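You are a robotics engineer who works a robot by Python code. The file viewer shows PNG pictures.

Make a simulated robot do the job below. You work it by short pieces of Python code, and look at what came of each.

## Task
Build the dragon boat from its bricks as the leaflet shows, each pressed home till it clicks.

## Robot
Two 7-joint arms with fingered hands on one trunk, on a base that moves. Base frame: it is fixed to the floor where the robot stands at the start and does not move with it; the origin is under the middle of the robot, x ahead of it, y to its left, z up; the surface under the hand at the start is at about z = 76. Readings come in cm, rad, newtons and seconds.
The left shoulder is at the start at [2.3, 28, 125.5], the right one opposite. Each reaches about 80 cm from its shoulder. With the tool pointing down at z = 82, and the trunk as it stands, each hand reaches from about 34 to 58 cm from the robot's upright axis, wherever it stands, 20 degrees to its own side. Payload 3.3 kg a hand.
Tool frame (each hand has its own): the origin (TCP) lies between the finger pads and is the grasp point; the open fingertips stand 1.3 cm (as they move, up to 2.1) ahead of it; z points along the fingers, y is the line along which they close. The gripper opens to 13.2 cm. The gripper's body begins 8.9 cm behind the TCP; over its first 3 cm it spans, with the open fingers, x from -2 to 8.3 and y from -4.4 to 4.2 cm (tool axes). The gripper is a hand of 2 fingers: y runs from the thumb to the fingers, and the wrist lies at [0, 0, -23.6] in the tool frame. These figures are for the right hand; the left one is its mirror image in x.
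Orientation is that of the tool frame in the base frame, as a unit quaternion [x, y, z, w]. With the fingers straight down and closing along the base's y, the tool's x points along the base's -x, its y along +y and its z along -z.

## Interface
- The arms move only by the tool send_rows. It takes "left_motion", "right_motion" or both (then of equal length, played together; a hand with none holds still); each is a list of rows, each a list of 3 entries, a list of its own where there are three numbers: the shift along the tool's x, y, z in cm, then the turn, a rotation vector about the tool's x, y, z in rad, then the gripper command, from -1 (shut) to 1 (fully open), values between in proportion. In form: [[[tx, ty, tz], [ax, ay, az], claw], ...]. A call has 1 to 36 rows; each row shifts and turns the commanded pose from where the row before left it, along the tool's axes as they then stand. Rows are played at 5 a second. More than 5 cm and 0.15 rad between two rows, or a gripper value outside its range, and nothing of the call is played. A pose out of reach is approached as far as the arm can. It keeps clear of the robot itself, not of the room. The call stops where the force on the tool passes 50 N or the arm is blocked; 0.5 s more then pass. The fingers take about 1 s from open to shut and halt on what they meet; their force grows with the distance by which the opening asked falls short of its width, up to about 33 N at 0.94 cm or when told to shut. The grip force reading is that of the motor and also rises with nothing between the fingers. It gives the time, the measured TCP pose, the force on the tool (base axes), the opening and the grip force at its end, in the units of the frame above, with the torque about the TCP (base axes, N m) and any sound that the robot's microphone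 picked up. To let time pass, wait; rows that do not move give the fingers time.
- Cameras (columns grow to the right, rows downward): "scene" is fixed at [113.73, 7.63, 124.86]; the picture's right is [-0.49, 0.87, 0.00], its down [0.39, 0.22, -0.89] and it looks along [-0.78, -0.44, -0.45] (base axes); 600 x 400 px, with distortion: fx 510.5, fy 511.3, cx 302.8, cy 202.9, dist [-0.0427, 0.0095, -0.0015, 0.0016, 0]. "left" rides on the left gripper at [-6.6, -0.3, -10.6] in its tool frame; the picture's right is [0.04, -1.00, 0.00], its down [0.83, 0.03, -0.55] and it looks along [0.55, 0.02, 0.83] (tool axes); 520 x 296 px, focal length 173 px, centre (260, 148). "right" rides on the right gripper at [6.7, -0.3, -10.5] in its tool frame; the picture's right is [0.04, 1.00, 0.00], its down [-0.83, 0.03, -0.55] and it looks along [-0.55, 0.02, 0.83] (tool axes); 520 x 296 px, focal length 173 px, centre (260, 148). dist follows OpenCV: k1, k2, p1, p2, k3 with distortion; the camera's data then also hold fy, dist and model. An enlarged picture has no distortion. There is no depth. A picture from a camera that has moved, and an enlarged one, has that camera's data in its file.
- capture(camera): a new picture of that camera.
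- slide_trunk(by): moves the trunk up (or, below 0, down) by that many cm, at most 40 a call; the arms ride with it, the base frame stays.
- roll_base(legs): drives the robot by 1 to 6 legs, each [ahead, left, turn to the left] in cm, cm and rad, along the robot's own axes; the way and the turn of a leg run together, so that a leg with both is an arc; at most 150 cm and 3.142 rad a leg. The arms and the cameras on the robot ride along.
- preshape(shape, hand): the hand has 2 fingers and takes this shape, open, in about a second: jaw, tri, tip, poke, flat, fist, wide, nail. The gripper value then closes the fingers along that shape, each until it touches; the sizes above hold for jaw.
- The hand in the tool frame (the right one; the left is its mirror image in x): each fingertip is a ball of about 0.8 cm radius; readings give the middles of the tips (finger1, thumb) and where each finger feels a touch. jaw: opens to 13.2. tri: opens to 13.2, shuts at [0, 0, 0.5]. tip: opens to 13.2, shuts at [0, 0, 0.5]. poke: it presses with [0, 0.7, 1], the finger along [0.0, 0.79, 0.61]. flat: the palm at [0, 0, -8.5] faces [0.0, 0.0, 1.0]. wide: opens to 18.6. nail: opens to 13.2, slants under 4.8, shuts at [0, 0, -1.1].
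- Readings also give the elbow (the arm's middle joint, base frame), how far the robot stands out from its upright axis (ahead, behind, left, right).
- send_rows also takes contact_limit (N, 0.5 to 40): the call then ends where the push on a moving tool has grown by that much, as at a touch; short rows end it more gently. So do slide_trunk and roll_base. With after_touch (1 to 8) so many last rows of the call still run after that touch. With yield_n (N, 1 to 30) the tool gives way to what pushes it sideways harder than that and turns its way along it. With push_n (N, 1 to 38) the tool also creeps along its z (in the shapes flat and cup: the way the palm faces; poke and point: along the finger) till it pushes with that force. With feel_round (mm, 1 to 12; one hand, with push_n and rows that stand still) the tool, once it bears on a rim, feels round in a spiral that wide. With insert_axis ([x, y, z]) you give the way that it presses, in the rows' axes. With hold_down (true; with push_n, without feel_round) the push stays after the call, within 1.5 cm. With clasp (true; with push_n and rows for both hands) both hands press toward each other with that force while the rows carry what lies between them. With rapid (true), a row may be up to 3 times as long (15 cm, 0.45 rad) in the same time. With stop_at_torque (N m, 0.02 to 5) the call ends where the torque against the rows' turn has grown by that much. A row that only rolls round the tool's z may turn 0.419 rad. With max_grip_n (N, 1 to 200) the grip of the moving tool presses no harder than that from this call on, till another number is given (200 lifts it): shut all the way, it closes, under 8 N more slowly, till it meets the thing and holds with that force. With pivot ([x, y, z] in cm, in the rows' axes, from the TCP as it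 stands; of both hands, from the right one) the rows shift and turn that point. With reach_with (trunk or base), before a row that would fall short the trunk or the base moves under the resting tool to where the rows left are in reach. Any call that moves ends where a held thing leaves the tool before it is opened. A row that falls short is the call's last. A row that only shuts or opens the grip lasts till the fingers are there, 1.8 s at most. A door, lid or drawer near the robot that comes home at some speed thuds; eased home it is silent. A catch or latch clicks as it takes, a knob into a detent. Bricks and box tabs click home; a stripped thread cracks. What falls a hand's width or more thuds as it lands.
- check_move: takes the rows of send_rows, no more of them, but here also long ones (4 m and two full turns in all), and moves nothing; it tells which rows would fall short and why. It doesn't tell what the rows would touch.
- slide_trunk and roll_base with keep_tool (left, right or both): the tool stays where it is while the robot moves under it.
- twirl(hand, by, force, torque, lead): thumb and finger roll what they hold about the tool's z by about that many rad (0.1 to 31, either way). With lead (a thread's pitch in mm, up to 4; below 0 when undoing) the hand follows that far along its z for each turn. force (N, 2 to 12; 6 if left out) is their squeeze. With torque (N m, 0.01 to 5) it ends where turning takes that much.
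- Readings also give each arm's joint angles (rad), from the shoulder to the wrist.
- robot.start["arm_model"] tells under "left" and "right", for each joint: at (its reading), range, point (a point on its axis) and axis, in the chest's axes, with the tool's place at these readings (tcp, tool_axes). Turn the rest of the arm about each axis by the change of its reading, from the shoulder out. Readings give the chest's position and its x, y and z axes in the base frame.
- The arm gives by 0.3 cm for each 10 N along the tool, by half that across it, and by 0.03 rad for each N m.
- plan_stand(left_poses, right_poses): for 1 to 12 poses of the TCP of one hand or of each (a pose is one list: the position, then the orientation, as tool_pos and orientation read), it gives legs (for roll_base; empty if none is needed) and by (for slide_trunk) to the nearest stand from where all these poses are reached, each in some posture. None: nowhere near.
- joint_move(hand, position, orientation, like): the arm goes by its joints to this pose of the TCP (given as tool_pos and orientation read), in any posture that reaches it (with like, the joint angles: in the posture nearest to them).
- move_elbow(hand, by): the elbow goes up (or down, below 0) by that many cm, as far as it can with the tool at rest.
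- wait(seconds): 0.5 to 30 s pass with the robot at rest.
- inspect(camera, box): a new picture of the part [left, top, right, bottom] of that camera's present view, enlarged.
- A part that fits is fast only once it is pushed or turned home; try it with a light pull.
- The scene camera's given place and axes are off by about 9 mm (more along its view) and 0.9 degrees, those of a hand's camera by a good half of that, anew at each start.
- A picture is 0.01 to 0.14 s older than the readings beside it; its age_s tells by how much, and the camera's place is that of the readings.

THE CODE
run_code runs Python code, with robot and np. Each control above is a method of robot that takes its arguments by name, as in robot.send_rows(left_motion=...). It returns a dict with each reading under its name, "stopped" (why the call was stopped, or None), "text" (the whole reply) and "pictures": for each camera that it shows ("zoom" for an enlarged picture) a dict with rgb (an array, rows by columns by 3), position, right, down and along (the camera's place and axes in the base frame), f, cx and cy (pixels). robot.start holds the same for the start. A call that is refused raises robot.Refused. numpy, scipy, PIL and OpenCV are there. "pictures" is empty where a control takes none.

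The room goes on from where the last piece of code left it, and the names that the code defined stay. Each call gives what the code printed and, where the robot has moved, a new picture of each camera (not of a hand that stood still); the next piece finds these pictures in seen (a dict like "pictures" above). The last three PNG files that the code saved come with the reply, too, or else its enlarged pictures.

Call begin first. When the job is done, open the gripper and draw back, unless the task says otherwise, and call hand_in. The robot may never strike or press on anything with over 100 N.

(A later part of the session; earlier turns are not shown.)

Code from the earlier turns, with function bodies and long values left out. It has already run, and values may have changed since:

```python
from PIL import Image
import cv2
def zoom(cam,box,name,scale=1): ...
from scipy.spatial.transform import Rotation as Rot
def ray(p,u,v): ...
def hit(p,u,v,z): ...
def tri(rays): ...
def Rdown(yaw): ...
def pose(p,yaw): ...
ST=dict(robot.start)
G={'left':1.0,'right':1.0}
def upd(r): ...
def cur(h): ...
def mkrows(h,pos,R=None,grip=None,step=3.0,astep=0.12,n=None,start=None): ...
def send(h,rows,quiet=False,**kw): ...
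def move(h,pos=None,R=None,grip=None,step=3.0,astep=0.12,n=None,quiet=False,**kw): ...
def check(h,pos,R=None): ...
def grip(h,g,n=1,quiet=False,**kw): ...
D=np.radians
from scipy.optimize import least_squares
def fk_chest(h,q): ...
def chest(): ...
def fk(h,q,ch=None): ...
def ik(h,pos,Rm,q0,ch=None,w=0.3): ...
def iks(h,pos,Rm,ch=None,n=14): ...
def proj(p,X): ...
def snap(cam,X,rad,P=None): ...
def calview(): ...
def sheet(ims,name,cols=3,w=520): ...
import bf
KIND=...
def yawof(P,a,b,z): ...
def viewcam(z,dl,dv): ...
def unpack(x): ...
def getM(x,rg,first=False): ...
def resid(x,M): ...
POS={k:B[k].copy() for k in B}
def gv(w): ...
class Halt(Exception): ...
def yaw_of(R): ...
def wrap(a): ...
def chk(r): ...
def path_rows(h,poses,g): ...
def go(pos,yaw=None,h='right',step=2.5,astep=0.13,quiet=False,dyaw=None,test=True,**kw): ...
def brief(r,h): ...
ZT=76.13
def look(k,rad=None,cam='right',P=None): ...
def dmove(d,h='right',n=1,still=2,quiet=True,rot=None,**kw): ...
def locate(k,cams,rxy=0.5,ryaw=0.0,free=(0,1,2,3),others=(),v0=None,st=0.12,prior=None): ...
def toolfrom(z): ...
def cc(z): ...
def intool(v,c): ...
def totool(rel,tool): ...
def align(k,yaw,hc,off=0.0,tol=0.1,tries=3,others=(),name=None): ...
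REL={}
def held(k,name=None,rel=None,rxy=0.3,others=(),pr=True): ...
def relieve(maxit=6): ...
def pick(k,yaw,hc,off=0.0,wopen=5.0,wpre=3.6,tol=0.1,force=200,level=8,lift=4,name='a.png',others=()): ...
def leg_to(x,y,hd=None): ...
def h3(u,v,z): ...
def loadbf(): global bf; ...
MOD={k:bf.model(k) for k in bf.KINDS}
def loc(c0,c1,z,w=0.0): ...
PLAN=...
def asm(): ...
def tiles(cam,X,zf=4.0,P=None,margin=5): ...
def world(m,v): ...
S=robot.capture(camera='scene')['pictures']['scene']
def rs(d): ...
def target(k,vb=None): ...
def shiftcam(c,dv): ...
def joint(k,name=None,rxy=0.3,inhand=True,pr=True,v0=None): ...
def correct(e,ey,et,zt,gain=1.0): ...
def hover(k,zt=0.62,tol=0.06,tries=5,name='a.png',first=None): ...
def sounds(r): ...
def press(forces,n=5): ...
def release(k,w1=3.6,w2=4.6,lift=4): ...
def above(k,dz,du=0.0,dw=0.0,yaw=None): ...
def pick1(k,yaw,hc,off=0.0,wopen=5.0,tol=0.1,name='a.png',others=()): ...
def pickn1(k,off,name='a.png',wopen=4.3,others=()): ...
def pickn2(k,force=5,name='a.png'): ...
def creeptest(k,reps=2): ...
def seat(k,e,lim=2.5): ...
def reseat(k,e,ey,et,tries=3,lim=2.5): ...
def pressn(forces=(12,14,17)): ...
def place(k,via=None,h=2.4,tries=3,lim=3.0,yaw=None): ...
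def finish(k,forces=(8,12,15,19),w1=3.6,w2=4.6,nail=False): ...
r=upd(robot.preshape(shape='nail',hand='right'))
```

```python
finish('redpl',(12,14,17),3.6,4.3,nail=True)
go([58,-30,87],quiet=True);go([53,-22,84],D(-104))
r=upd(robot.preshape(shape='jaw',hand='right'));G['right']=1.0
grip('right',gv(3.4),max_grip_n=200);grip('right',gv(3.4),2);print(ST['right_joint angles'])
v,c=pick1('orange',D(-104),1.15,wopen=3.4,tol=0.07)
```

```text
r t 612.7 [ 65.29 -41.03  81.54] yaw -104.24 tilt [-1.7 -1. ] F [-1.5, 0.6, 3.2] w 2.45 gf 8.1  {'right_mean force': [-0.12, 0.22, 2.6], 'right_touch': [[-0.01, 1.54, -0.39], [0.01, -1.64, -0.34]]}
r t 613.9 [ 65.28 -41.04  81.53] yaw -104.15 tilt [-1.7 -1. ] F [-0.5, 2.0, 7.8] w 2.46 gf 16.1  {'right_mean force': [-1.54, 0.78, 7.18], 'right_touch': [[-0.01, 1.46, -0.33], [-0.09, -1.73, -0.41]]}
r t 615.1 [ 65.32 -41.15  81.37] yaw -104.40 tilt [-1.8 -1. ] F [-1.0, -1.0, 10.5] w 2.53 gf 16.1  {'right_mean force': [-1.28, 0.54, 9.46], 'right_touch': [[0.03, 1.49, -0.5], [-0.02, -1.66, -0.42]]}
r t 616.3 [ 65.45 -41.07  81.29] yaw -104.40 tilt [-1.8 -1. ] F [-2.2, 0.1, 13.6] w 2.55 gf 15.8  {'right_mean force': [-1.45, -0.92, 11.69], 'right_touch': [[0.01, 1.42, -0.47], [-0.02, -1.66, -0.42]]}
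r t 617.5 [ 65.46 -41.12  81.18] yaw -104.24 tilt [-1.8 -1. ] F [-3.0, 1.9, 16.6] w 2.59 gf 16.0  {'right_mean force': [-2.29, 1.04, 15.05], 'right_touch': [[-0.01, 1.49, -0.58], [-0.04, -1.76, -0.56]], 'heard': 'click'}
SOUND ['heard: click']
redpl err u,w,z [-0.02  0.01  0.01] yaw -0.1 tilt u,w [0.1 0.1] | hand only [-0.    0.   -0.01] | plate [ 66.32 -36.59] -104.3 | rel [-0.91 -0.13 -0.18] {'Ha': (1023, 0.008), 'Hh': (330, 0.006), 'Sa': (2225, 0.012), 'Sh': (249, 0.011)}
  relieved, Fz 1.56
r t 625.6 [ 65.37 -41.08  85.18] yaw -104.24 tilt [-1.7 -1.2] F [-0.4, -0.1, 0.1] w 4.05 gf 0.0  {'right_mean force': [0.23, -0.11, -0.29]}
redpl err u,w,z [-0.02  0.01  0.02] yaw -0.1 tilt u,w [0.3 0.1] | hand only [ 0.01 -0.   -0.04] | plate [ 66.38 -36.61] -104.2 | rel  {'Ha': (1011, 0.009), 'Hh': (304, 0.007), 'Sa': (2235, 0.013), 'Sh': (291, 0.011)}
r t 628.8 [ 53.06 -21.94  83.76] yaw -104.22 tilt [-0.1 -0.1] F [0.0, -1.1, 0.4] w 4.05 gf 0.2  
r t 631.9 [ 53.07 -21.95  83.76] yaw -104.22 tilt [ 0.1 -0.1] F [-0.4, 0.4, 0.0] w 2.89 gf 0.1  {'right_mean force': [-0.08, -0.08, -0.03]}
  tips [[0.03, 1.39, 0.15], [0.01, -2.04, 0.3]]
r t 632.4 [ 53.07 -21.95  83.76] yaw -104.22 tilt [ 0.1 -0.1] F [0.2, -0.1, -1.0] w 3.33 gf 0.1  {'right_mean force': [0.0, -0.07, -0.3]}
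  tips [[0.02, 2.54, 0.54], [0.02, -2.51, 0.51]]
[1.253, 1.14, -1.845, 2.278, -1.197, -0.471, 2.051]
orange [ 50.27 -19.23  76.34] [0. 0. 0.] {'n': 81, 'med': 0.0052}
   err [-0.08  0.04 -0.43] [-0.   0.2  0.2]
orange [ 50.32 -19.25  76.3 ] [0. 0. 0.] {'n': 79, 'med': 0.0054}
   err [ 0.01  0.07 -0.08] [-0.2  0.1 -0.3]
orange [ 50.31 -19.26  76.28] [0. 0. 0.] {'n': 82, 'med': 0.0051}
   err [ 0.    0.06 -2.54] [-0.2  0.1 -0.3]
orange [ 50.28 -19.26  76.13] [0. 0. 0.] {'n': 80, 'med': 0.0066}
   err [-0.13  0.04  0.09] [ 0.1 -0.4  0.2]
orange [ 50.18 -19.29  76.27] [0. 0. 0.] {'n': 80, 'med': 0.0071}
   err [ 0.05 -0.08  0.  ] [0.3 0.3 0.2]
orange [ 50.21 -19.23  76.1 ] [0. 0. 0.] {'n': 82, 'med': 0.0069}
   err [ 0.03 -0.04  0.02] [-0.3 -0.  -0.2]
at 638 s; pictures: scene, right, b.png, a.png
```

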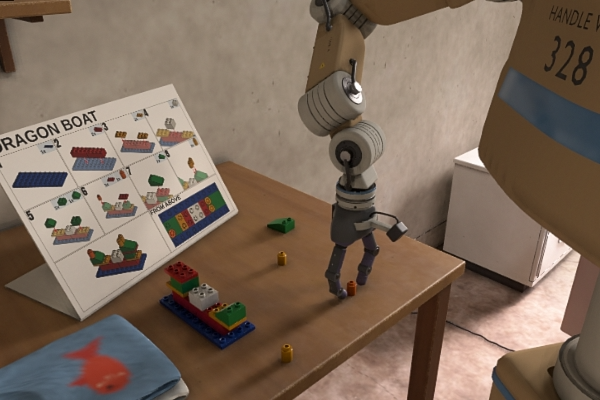

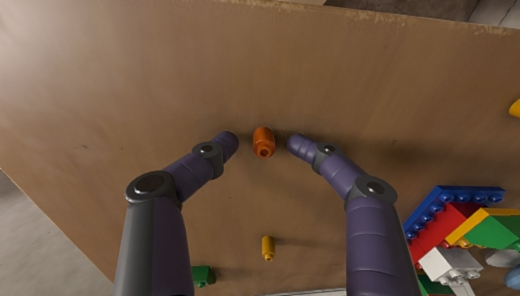

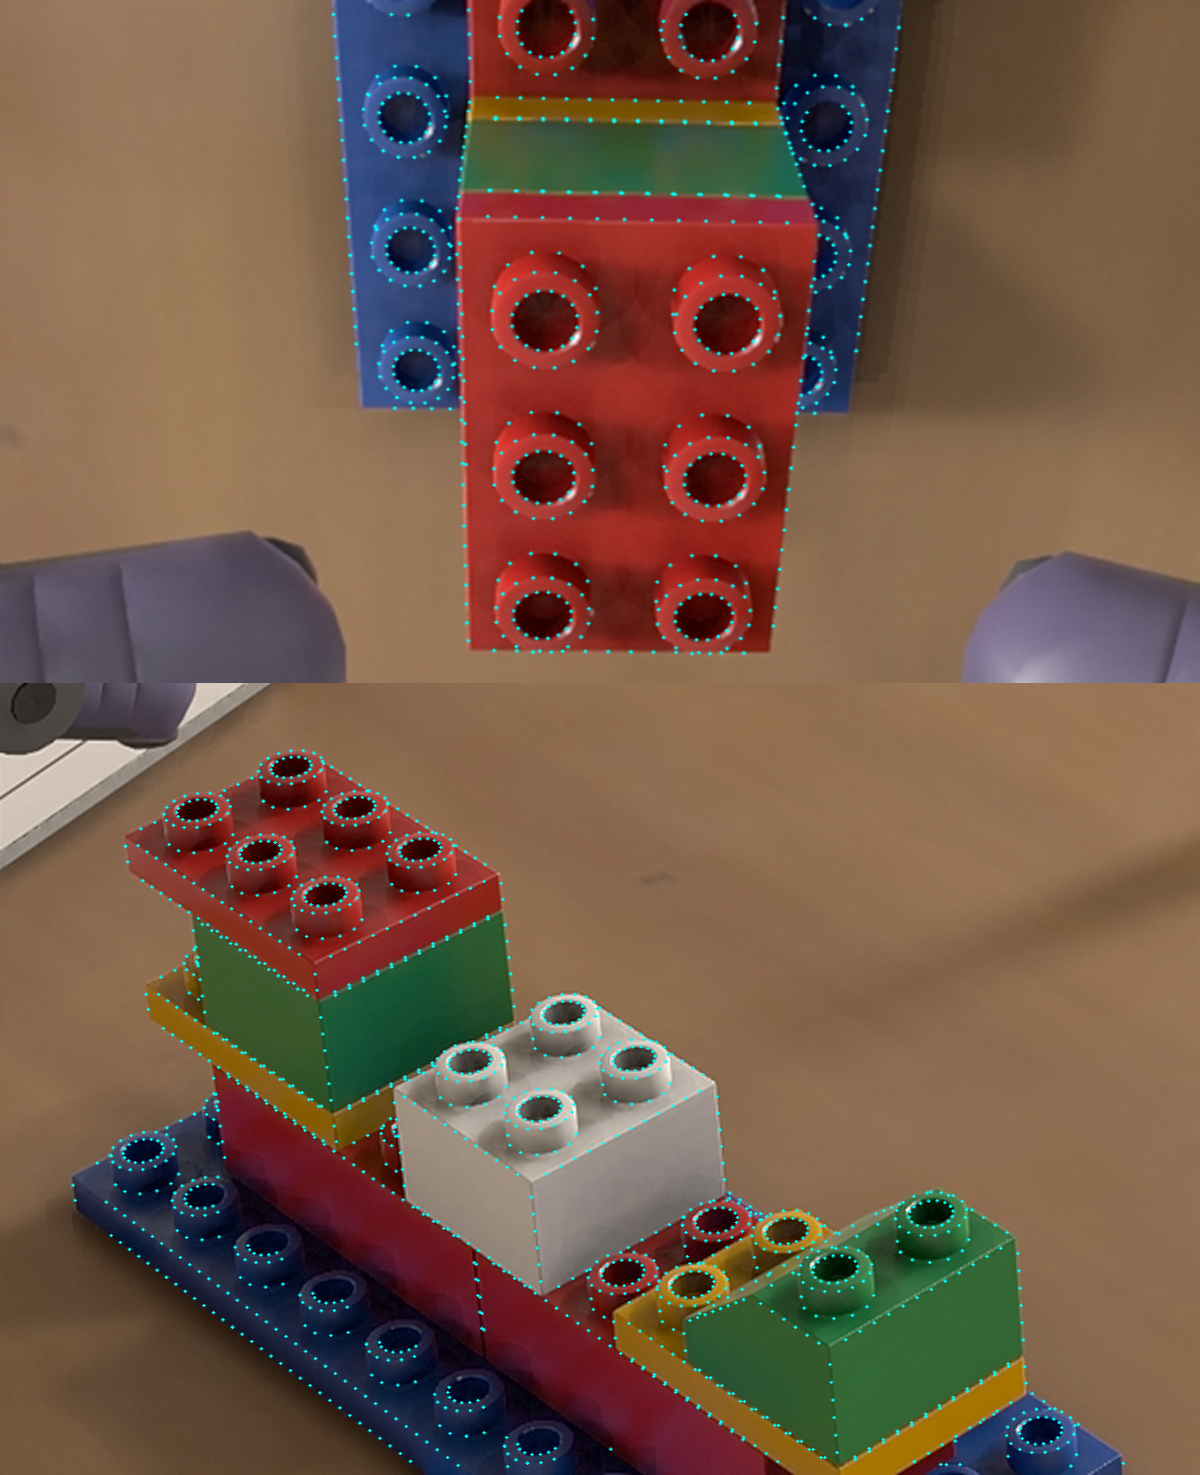

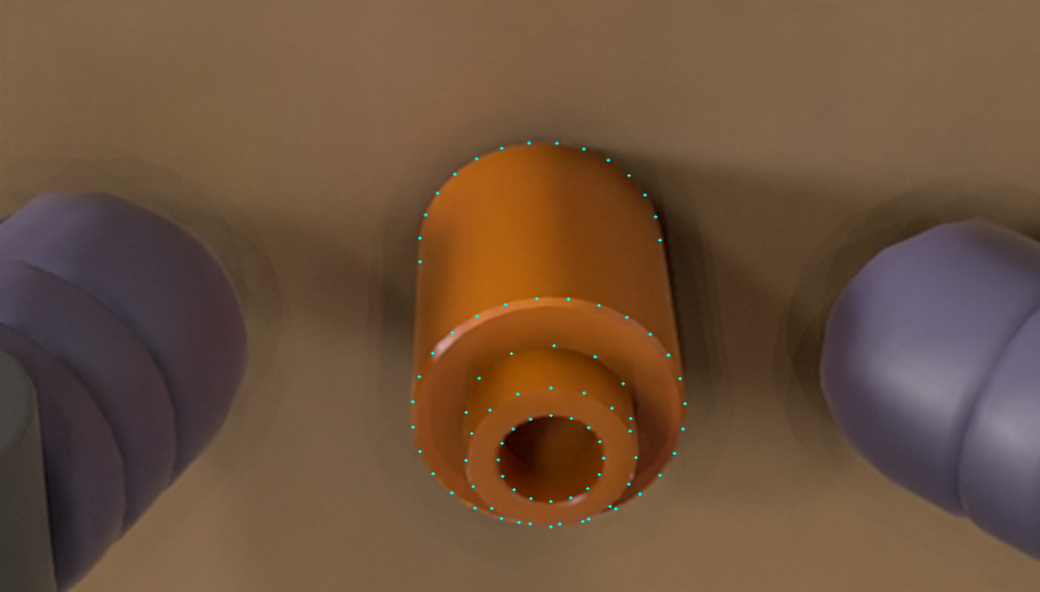

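```python
def grabround(k,force=12):
    for w in (2.8,2.3): grip('right',gv(w),2,quiet=True)
    grip('right',-1,quiet=True,max_grip_n=4);r=grip('right',-1,2)
    held(k)
    r=grip('right',-1,3,max_grip_n=force);held(k)
    dmove([0,0,0.5],n=3);held(k)
    creeptest(k)
grabround('orange')
```

```text
r t 642.4 [ 50.19 -19.15  77.85] yaw -103.65 tilt [0.3 0.1] F [1.4, 0.0, 0.5] w 1.13 gf 4.1  {'right_mean force': [-0.21, -0.19, 0.08], 'right_touch': [[0.06, 0.81, 0.46], [0.06, -0.76, 0.53]]}
  tips [[0.01, 1.36, 0.43], [0.02, -1.46, 0.49]]
orange held [ 50.2  -19.22  76.15] [ 0.  -0.1  0.4] in tool [-0.03  0.01  1.59] [103.8  -0.3  -0.5] {'n': 80, 'med': 0.0063}
r t 643.1 [ 50.19 -19.15  77.85] yaw -103.65 tilt [0.3 0.1] F [0.7, 0.7, 0.6] w 1.12 gf 12.5  {'right_mean force': [0.25, 0.13, 0.07], 'right_touch': [[0.02, 0.82, 0.53], [-0.06, -0.67, 0.43]]}
  tips [[-0.08, 1.28, 0.48], [0.0, -1.25, 0.44]]
orange held [ 50.18 -19.22  76.2 ] [ 0. -0.  1.] in tool [-0.04 -0.01  1.54] [103.8  -0.8  -0.5] {'n': 78, 'med': 0.0056}
orange held [ 50.11 -19.23  76.83] [0.  0.  1.1] in tool [-0.04 -0.01  1.54] [103.8  -1.   -0.5] {'n': 78, 'med': 0.0057}
r t 646.8 [ 50.05 -19.27  78.36] yaw -103.65 tilt [0.3 0.1] F [-0.2, 0.4, 0.3] w 1.12 gf 11.5  {'right_touch': [[-0.05, 0.82, 0.56], [0.03, -0.71, 0.33]]}
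orange held [ 50.15 -19.3   76.77] [ 0.  -0.   1.1] in tool [-0.04 -0.01  1.55] [103.8  -1.   -0.5] {'n': 76, 'med': 0.0059}
r t 649.7 [ 50.33 -19.11  78.3 ] yaw -103.65 tilt [0.3 0.1] F [0.2, -0.6, 0.6] w 1.12 gf 11.8  {'right_touch': [[0.0, 0.8, 0.48], [0.04, -0.85, 0.41]]}
orange held [ 50.21 -19.28  76.9 ] [ 0.2 -0.   1.1] in tool [-0.04 -0.01  1.55] [103.8  -1.1  -0.5] {'n': 78, 'med': 0.0059}
at 650 s; pictures: scene, right, a.png
```

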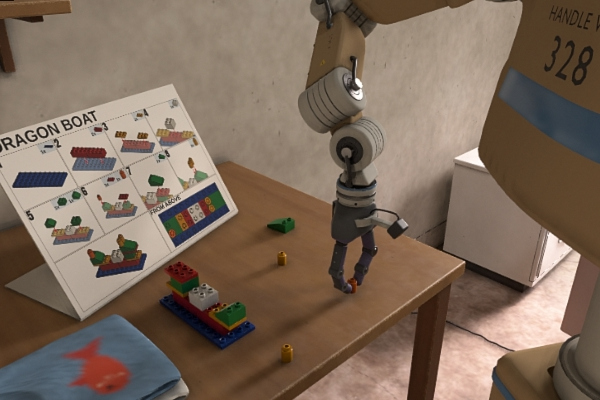

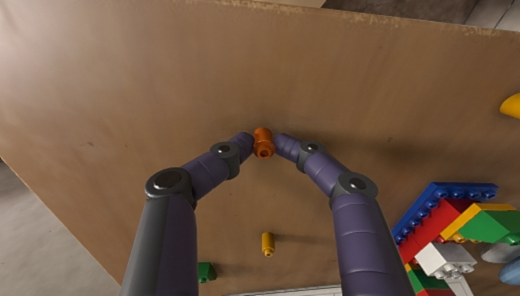

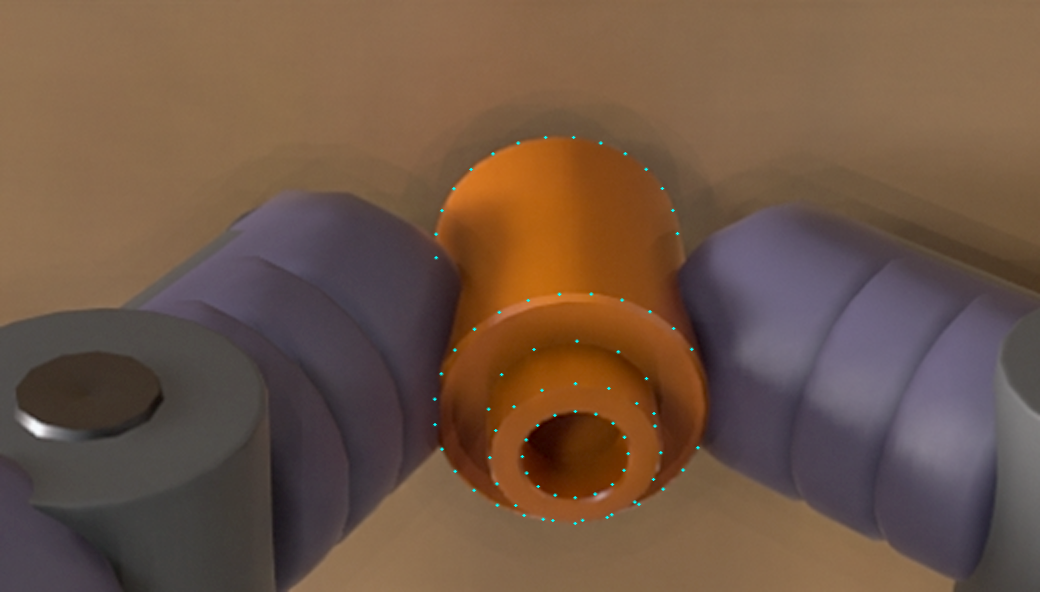

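```python
chk(dmove([0,0,4],n=5))
yw=POS['blue'][3]+np.pi/2
go([58,-25,85],D(-60),step=2);held('orange')
go(above('orange',3.0,yaw=yw),yw,step=2);dmove([0,0,-1.0],n=6)
e,ey,et=joint('orange','a.png')
```

```text
r t 653.0 [ 58.18 -24.73  85.05] yaw -60.16 tilt [ 0.1 -0.1] F [0.0, -0.8, 0.5] w 1.13 gf 11.6  {'right_touch': [[0.04, 0.82, 0.47], [0.02, -0.79, 0.37]]}
orange held [ 58.28 -24.94  83.42] [43.7 -0.6  0.9] in tool [-0.05 -0.01  1.57] [103.8  -1.2  -0.2] {'n': 76, 'med': 0.0054}
r t 654.8 [ 67.4  -29.66  85.85] yaw -14.14 tilt [-0.2 -0.1] F [0.6, 0.5, 0.3] w 1.13 gf 11.6  {'right_touch': [[-0.08, 0.72, 0.53], [0.0, -0.74, 0.3]]}
orange err u,w,z [ 0.33 -0.11  1.87] yaw 0.0 tilt u,w [-0.9 -1.7] | hand only [ 0.34 -0.1   1.85] | plate [ 66.38 -36.61] -104.2 | rel [-0.08 -0.01  1.67] {'Ha': (1637, 0.012), 'Hh': (94, 0.006), 'Sa': (2523, 0.012), 'Sh': (43, 0.033)}
at 656 s; pictures: scene, right, a.png
```

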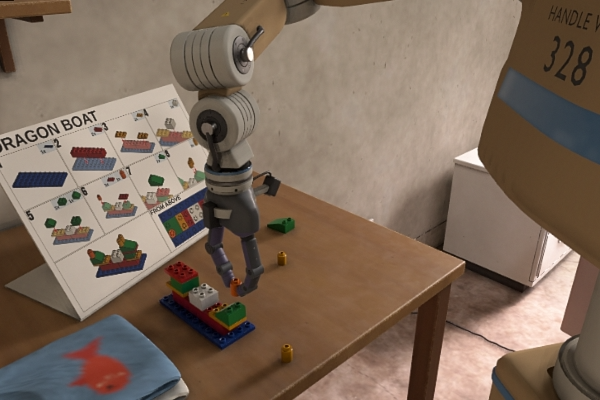

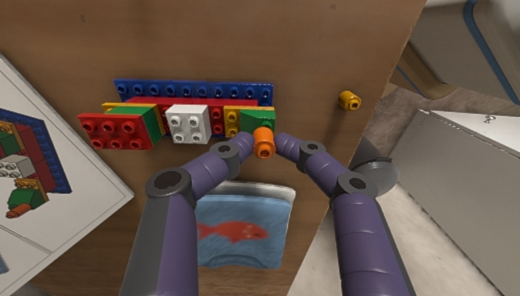

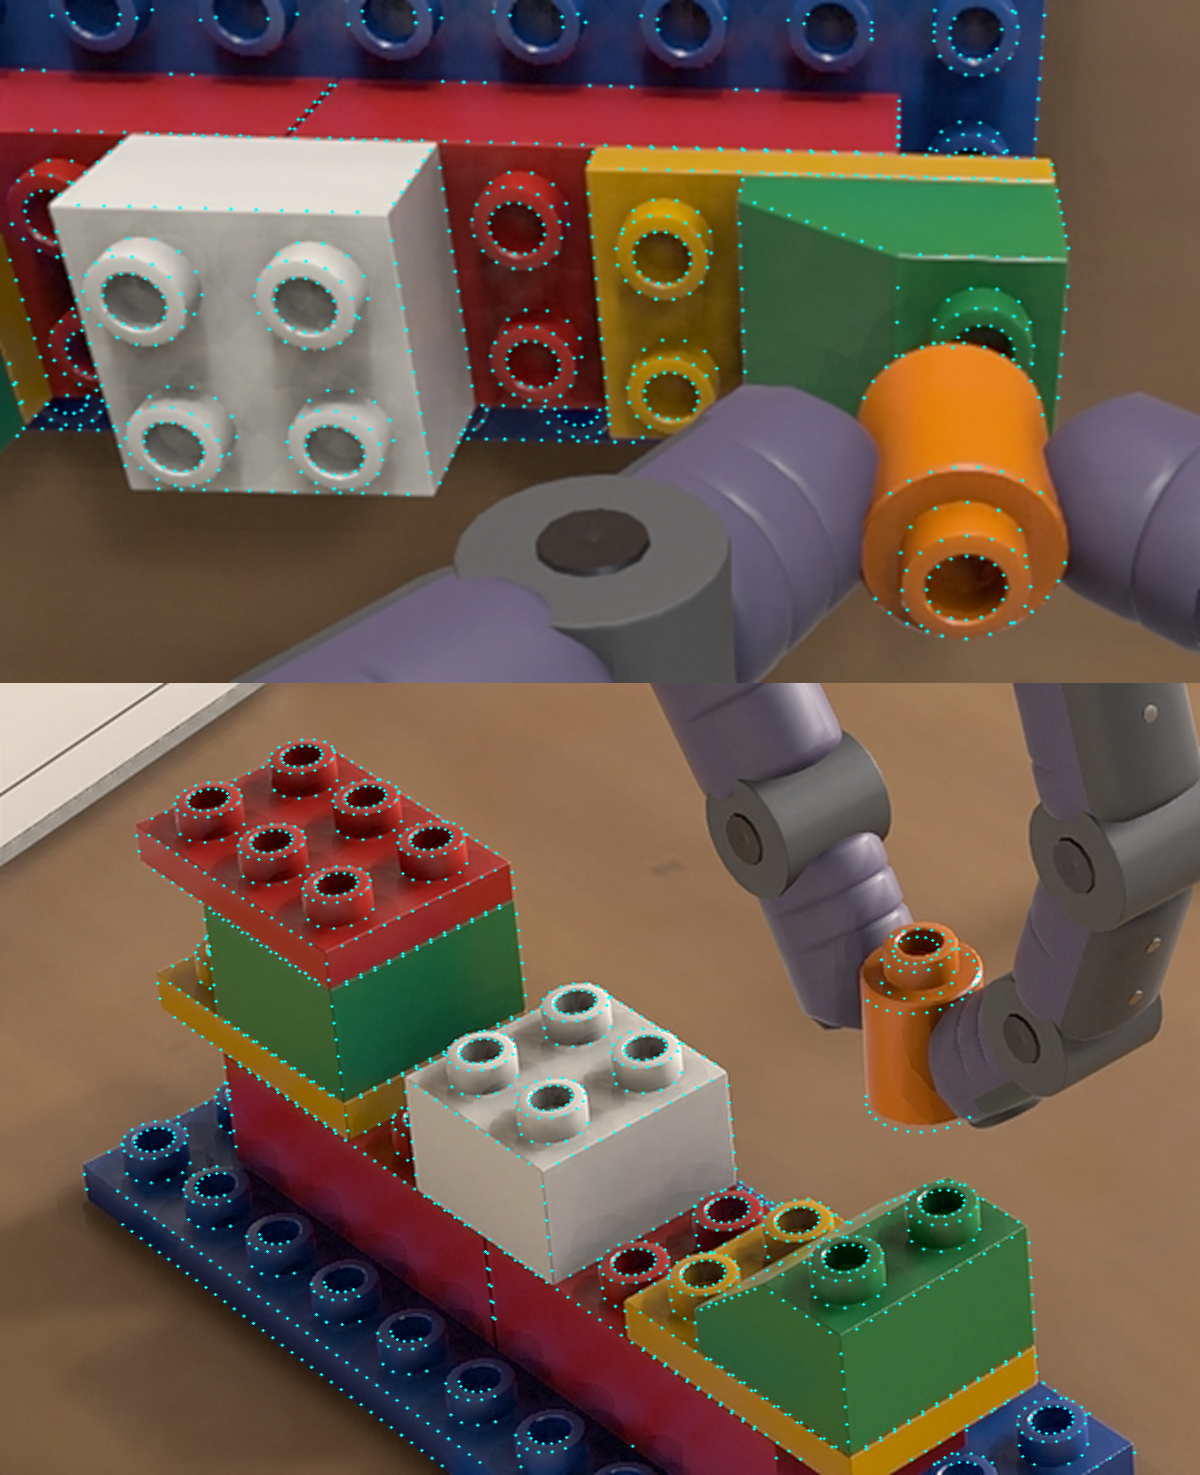

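```python
def joint(k,name=None,rxy=0.3,inhand=True,pr=True,v0=None):
    A=asm();m=MOD[KIND[k]];vb=POS['blue'].copy();vb[2]=ZT;vb[4:]=0
    P=robot.capture(camera='right')['pictures']['right'];tool=toolfrom(P)
    vh=totool(REL[k],tool) if inhand else (target(k) if v0 is None else v0.copy())
    XA=world(A,vb);Xh=world(m,vh)
    near=XA[np.linalg.norm(XA[:,:2]-vh[:2],axis=1)<7.5]
    H=tiles('right',np.vstack([near,Xh]),4,P);Sx=tiles('scene',np.vstack([XA,Xh]),5.5,S)
    if KIND[k]=='rnd': H+=tiles('right',Xh,6,P);Sx+=tiles('scene',Xh,6,S)
    for c in H+Sx: c.setdefault('_c',{})
    vb=bf.coarse(A,vb,Sx,rxy=rxy,ryaw=0,st=0.1,others=[(m,vh)]) if rxy>0 else vb
    vb,i1=bf.fit(A,vb,Sx,free=(0,1,3),rngs=(.15,.1,.06),others=[(m,vh)])
    va=bf.coarse(A,vb,H,rxy=0.3,ryaw=0,st=0.1,others=[(m,vh)])
    va,i2=bf.fit(A,va,H,free=(0,1,2,3),rngs=(.15,.1,.06),others=[(m,vh)])
    fr=(0,1,2,4,5) if KIND[k]=='rnd' else (0,1,2,3,4,5)
    if not inhand: vh[:3]+=va[:3]-vb[:3]
    vh=bf.coarse(m,vh,H,rxy=0.2,ryaw=0,st=0.1,others=[(A,va)])
    vh,i3=bf.fit(m,vh,H,free=fr,rngs=(.2,.15,.1,.06),others=[(A,va)])
    single=np.r_[bf.Rp(va).T@(vh[:3]-va[:3])-PLAN[k]]
    rd=vh[:3]+[0,0,1.2]-H[0]['position'];rd/=np.linalg.norm(rd)
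    dv=np.r_[vb[:3]-va[:3],0,0,0];vh[:3]+=dv[:3];y0=vh[3]
    ii=[np.where(bf.visible(m,vh,c,[(A,vb)])[0]&(m['tag']!=5))[0] for c in Sx]
    ts=np.arange(-.4,.41,.02);sc=[sum(bf.score(m,vh+np.r_[rd*t,0,0,0],c,i,1.5)*len(i) for c,i in zip(Sx,ii) if len(i)>5) for t in ts]
    vh[:3]+=rd*ts[int(np.argmax(sc))]
    def un(x): return np.array([x[0],x[1],ZT,x[2],0,0]),x[3:9],x[9:15]
    x=np.r_[vb[0],vb[1],vb[3],vh,dv]
    for rg in(.07,.05,.04):
        vb,vh,dv=un(x);M=[]
        for isH,cs in((1,H),(0,Sx)):
            for c in cs:
                c2=shiftcam(c,dv) if isH else c
                M.append((isH,c,0,bf.measure(A,vb,c2,rg,[(m,vh)])));M.append((isH,c,1,bf.measure(m,vh,c2,rg,[(A,vb)])))
        def res(x,rep=False):
            vb,vh,dv=un(x);Xs=(world(A,vb),world(m,vh));o=[];rp={}
            for isH,c,j,(i,uv,n,w,sc) in M:
                if len(i)==0: continue
                r=((bf.prj(shiftcam(c,dv) if isH else c,Xs[j][i])-uv)*n).sum(1);o.append(r*w);rp.setdefault(('SH'[isH]+'ah'[j]),[]).extend(np.abs(r)/sc)
            if rep: return {a:(len(b),round(float(np.median(b)),3)) for a,b in rp.items()}
            o=np.concatenate(o);o=np.sign(o)*np.sqrt(np.log1p((o/.7)**2))*.7
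            return np.r_[o*.4,dv/[.3,.3,.3,.004,.004,.006],(vh[3]-y0)*(100 if KIND[k]=='rnd' else 0)]
        x=least_squares(res,x,max_nfev=8,x_scale='jac').x
    vb,vh,dv=un(x);Rb=bf.Rp(vb)
    e=Rb.T@(vh[:3]-vb[:3])-PLAN[k];ey=0 if KIND[k]=='rnd' else (vh[3]-vb[3]+np.pi/4)%(np.pi/2)-np.pi/4;et=Rb.T@[vh[4],vh[5],0]
    POS['blue']=vb;POS[k]=vh
    if inhand:
        Rd=Rot.from_rotvec(dv[3:]);c=H[0];piv=c['position']+c['along']*12.4
        tl=(piv+Rd.apply(tool[0]-piv)+dv[:3],Rd*tool[1]);REL[k]=intool(vh,dict(tool=tl))
    if pr: print(k,'err u,w,z',e.round(2),'yaw %.1f'%np.degrees(ey),'tilt u,w',np.degrees(et[:2]).round(1),'| hand only',single.round(2),'| plate',vb[:2].round(2),'%.1f'%np.degrees(vb[3]),'| rel',REL[k][0].round(2) if inhand else '',res(x,True))
    if name:
        parts=[(A,vb),(m,vh)]
        def best(cs):
            return min(cs,key=lambda c:np.linalg.norm((bf.prj(c,vh[None,:3]+[0,0,.5])[0]-np.array(c['rgb'].shape[1::-1])/2)))
        a=bf.overlay(shiftcam(best(H),dv),parts);b=bf.overlay(best(Sx),parts)
        Image.fromarray(np.vstack([cv2.resize(a,(1200,683)),b])).save(name)
    return e,ey,et
e,ey,et=joint('orange','a.png',rxy=0)
e,ey,et=hover('orange',tries=3,tol=0.06,first=(e,ey,et))
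```

```text
orange err u,w,z [ 0.33 -0.15  1.96] yaw 0.0 tilt u,w [ 0.1 -1.7] | hand only [ 0.33 -0.11  1.89] | plate [ 66.38 -36.61] -104.2 | rel [-0.04 -0.01  1.58] {'Ha': (1746, 0.012), 'Hh': (162, 0.008), 'Sa': (3183, 0.012), 'Sh': (152, 0.009)}
orange err u,w,z [-0.04  0.08  0.66] yaw 0.0 tilt u,w [ 0.1 -0.3] | hand only [-0.04  0.12  0.57] | plate [ 66.38 -36.61] -104.2 | rel [-0.05 -0.01  1.59] {'Ha': (1475, 0.01), 'Hh': (165, 0.008), 'Sa': (3275, 0.012), 'Sh': (183, 0.011)}
orange err u,w,z [-0.    0.01  0.61] yaw 0.0 tilt u,w [ 0.1 -0.2] | hand only [0.   0.05 0.52] | plate [ 66.38 -36.61] -104.2 | rel [-0.05 -0.01  1.59] {'Ha': (1508, 0.01), 'Hh': (166, 0.009), 'Sa': (3271, 0.012), 'Sh': (186, 0.01)}
at 660 s; pictures: scene, right, a.png
```

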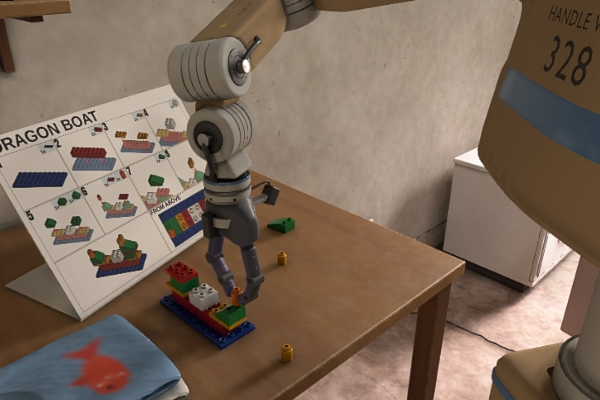

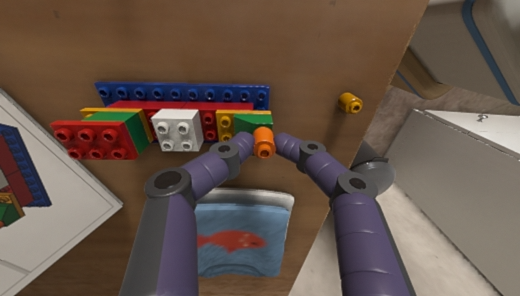

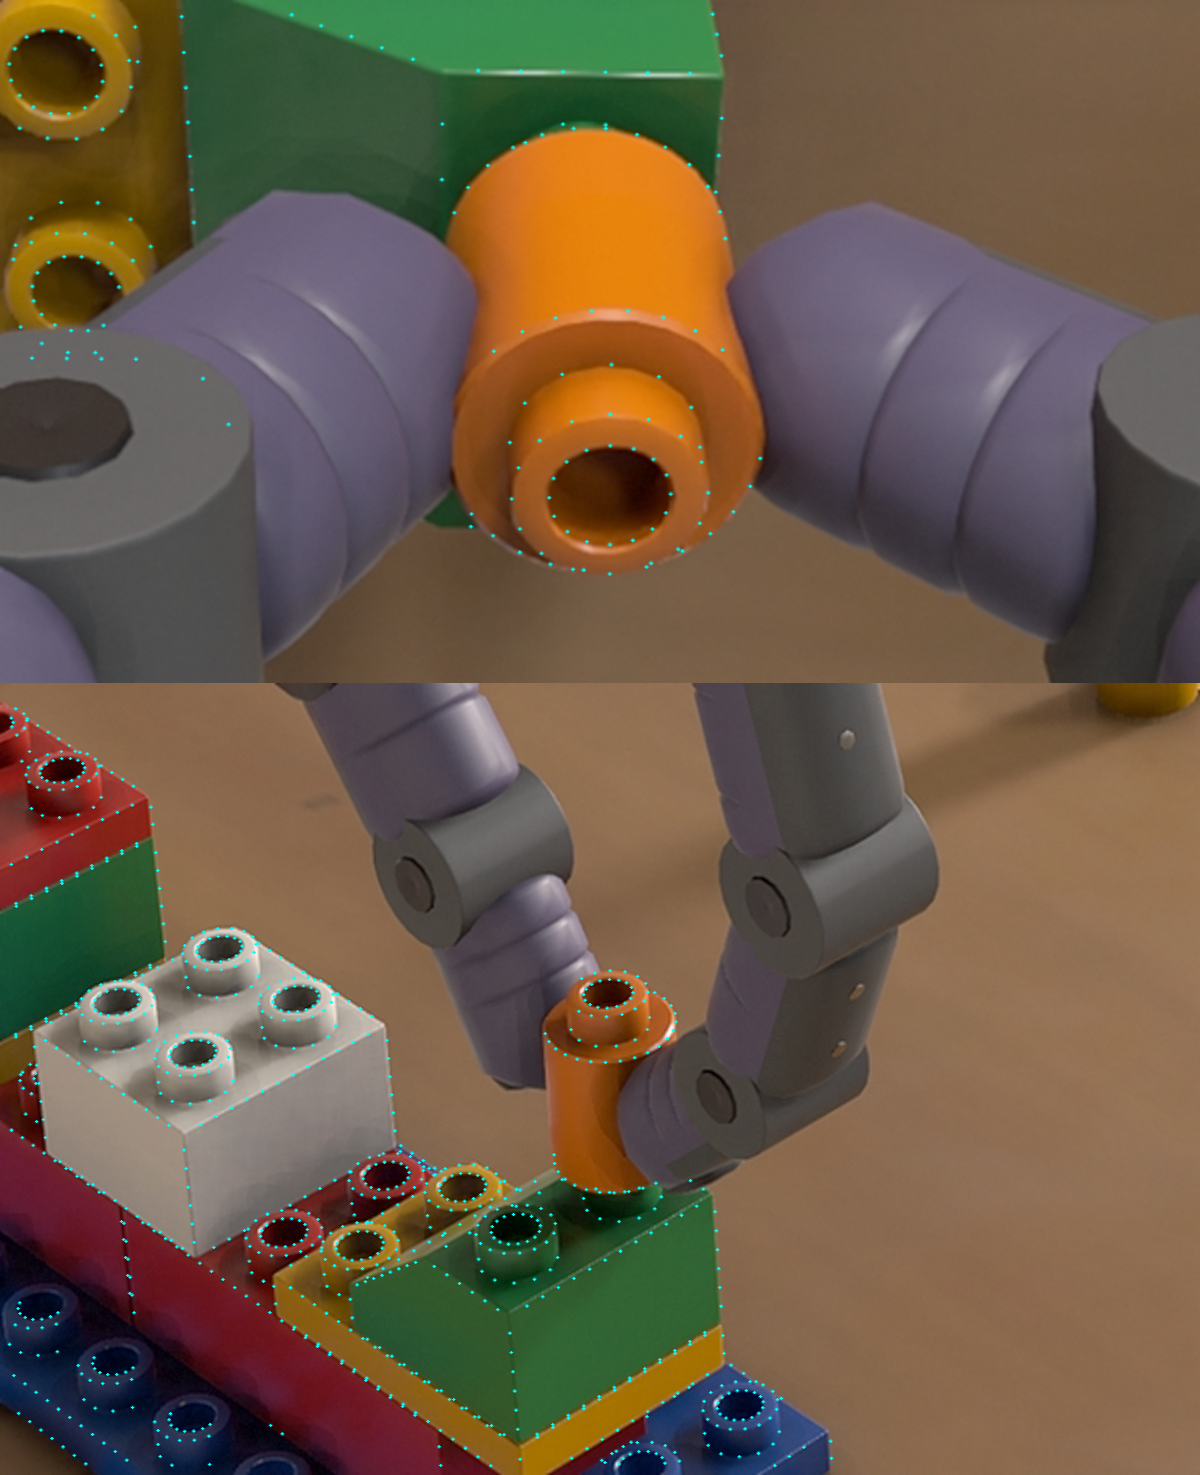

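```python
e,ey,et=seat('orange',e,2.0)
e,ey,et=reseat('orange',e,ey,et,lim=2.0)
```

```text
stopped in row 5 (right hand): the force on the tool changed by as much as was asked; the commanded pose now lies on the row's line, as far along as the tool got []
orange err u,w,z [ 0.1  -0.03  0.43] yaw 0.0 tilt u,w [0.4 0.8] | hand only [0.1  0.01 0.34] | plate [ 66.39 -36.61] -104.3 | rel [-0.05 -0.01  1.57] {'Ha': (1513, 0.011), 'Hh': (182, 0.009), 'Sa': (3274, 0.012), 'Sh': (182, 0.01)}
stopped in row 8 (right hand): the force on the tool changed by as much as was asked; the commanded pose now lies on the row's line, as far along as the tool got []
orange err u,w,z [ 0.01 -0.03  0.28] yaw 0.0 tilt u,w [-0.1  0.9] | hand only [ 0.01 -0.    0.24] | plate [ 66.38 -36.51] -104.2 | rel [-0.05 -0.02  1.57] {'Ha': (1491, 0.011), 'Hh': (186, 0.008), 'Sa': (3267, 0.012), 'Sh': (187, 0.011)}
at 664 s; pictures: scene, right, a.png
```

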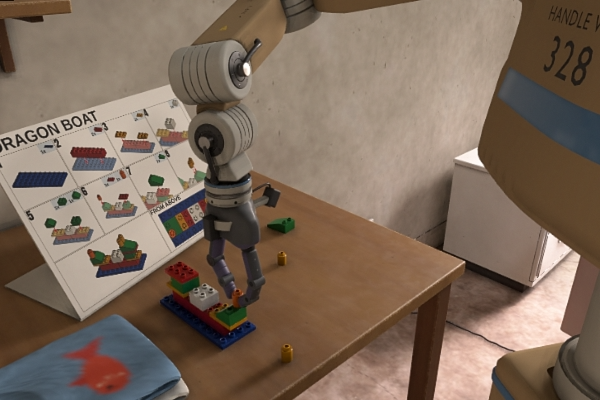

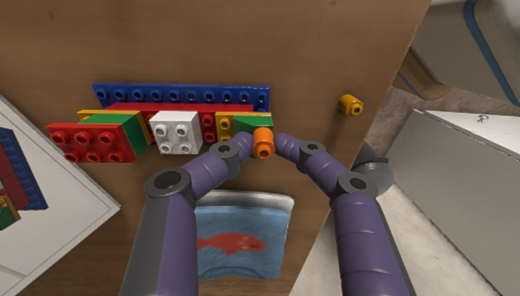

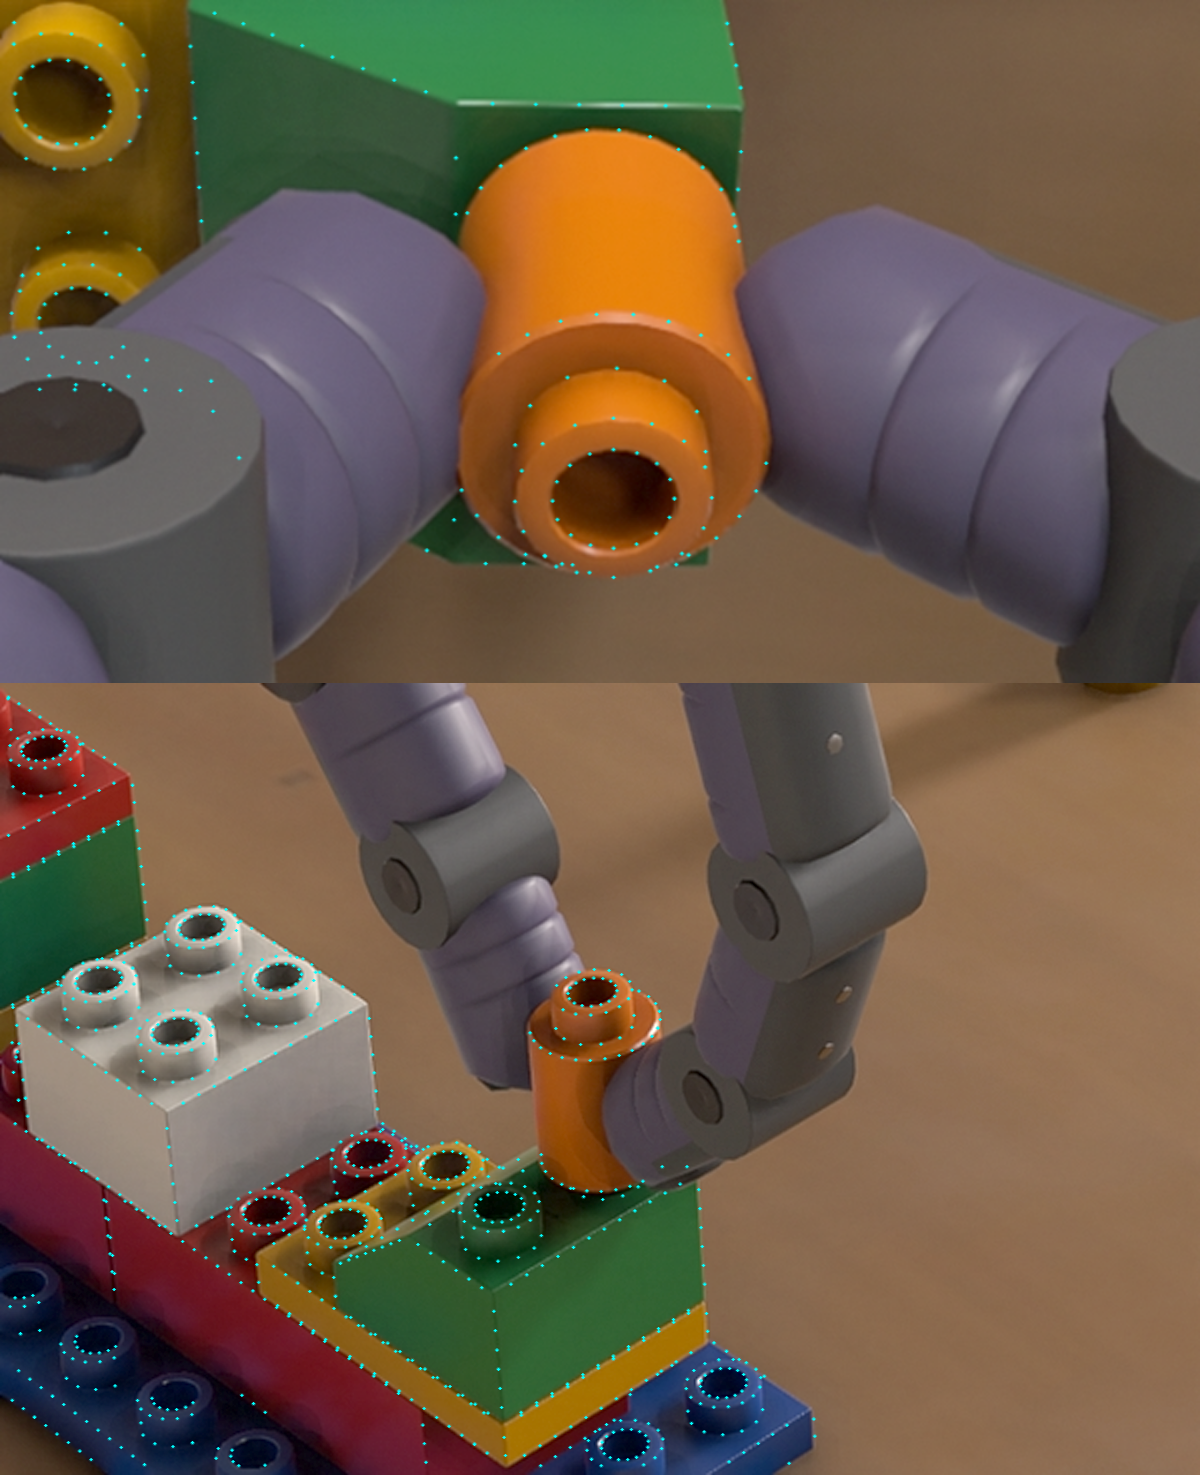

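```python
finish('orange',(3,4.5,6,7.5),2.0,3.2)
zoom('scene',[150,250,270,360],'a.png',2)
```

```text
r t 665.4 [ 67.36 -29.25  83.1 ] yaw -14.25 tilt [ 1.1 -0.3] F [-0.6, -0.8, 3.6] w 1.17 gf 12.3  {'right_mean force': [-0.52, -0.5, 2.07], 'right_touch': [[-0.04, 0.79, 0.52], [0.08, -0.83, 0.49]]}
r t 666.6 [ 67.49 -29.31  82.9 ] yaw -14.25 tilt [ 1.1 -0.3] F [-0.2, 0.8, 3.1] w 1.17 gf 12.3  {'right_mean force': [-0.43, -0.18, 2.6], 'right_touch': [[0.04, 0.79, 0.49], [-0.04, -0.79, 0.41]]}
r t 667.8 [ 67.43 -29.22  82.86] yaw -14.25 tilt [ 1.1 -0.3] F [-1.2, 0.8, 5.3] w 1.17 gf 11.7  {'right_mean force': [-0.3, 0.43, 3.92], 'right_touch': [[-0.01, 0.8, 0.52], [0.0, -0.82, 0.37]], 'heard': 'click'}
SOUND ['heard: click']
orange err u,w,z [ 0.   -0.02 -0.  ] yaw 0.0 tilt u,w [ 0.6 -0. ] | hand only [ 0.01 -0.05  0.05] | plate [ 66.42 -36.47] -104.4 | rel [-0.05 -0.01  1.51] {'Ha': (1442, 0.01), 'Hh': (186, 0.009), 'Sa': (5663, 0.012), 'Sh': (307, 0.01)}
  relieved, Fz 0.93
r t 674.4 [ 67.45 -29.42  86.89] yaw -14.25 tilt [ 1.1 -0.3] F [0.8, 0.0, 0.7] w 3.21 gf 0.0  {'right_mean force': [-0.5, -0.29, -0.18]}
orange err u,w,z [-0.   -0.02 -0.  ] yaw 0.0 tilt u,w [0.4 0. ] | hand only [ 0.02 -0.11  0.22] | plate [ 66.45 -36.46] -104.5 | rel  {'Ha': (2274, 0.012), 'Hh': (240, 0.011), 'Sa': (3272, 0.012), 'Sh': (219, 0.009)}
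at 674 s; pictures: scene, right, b.png, a.png
```

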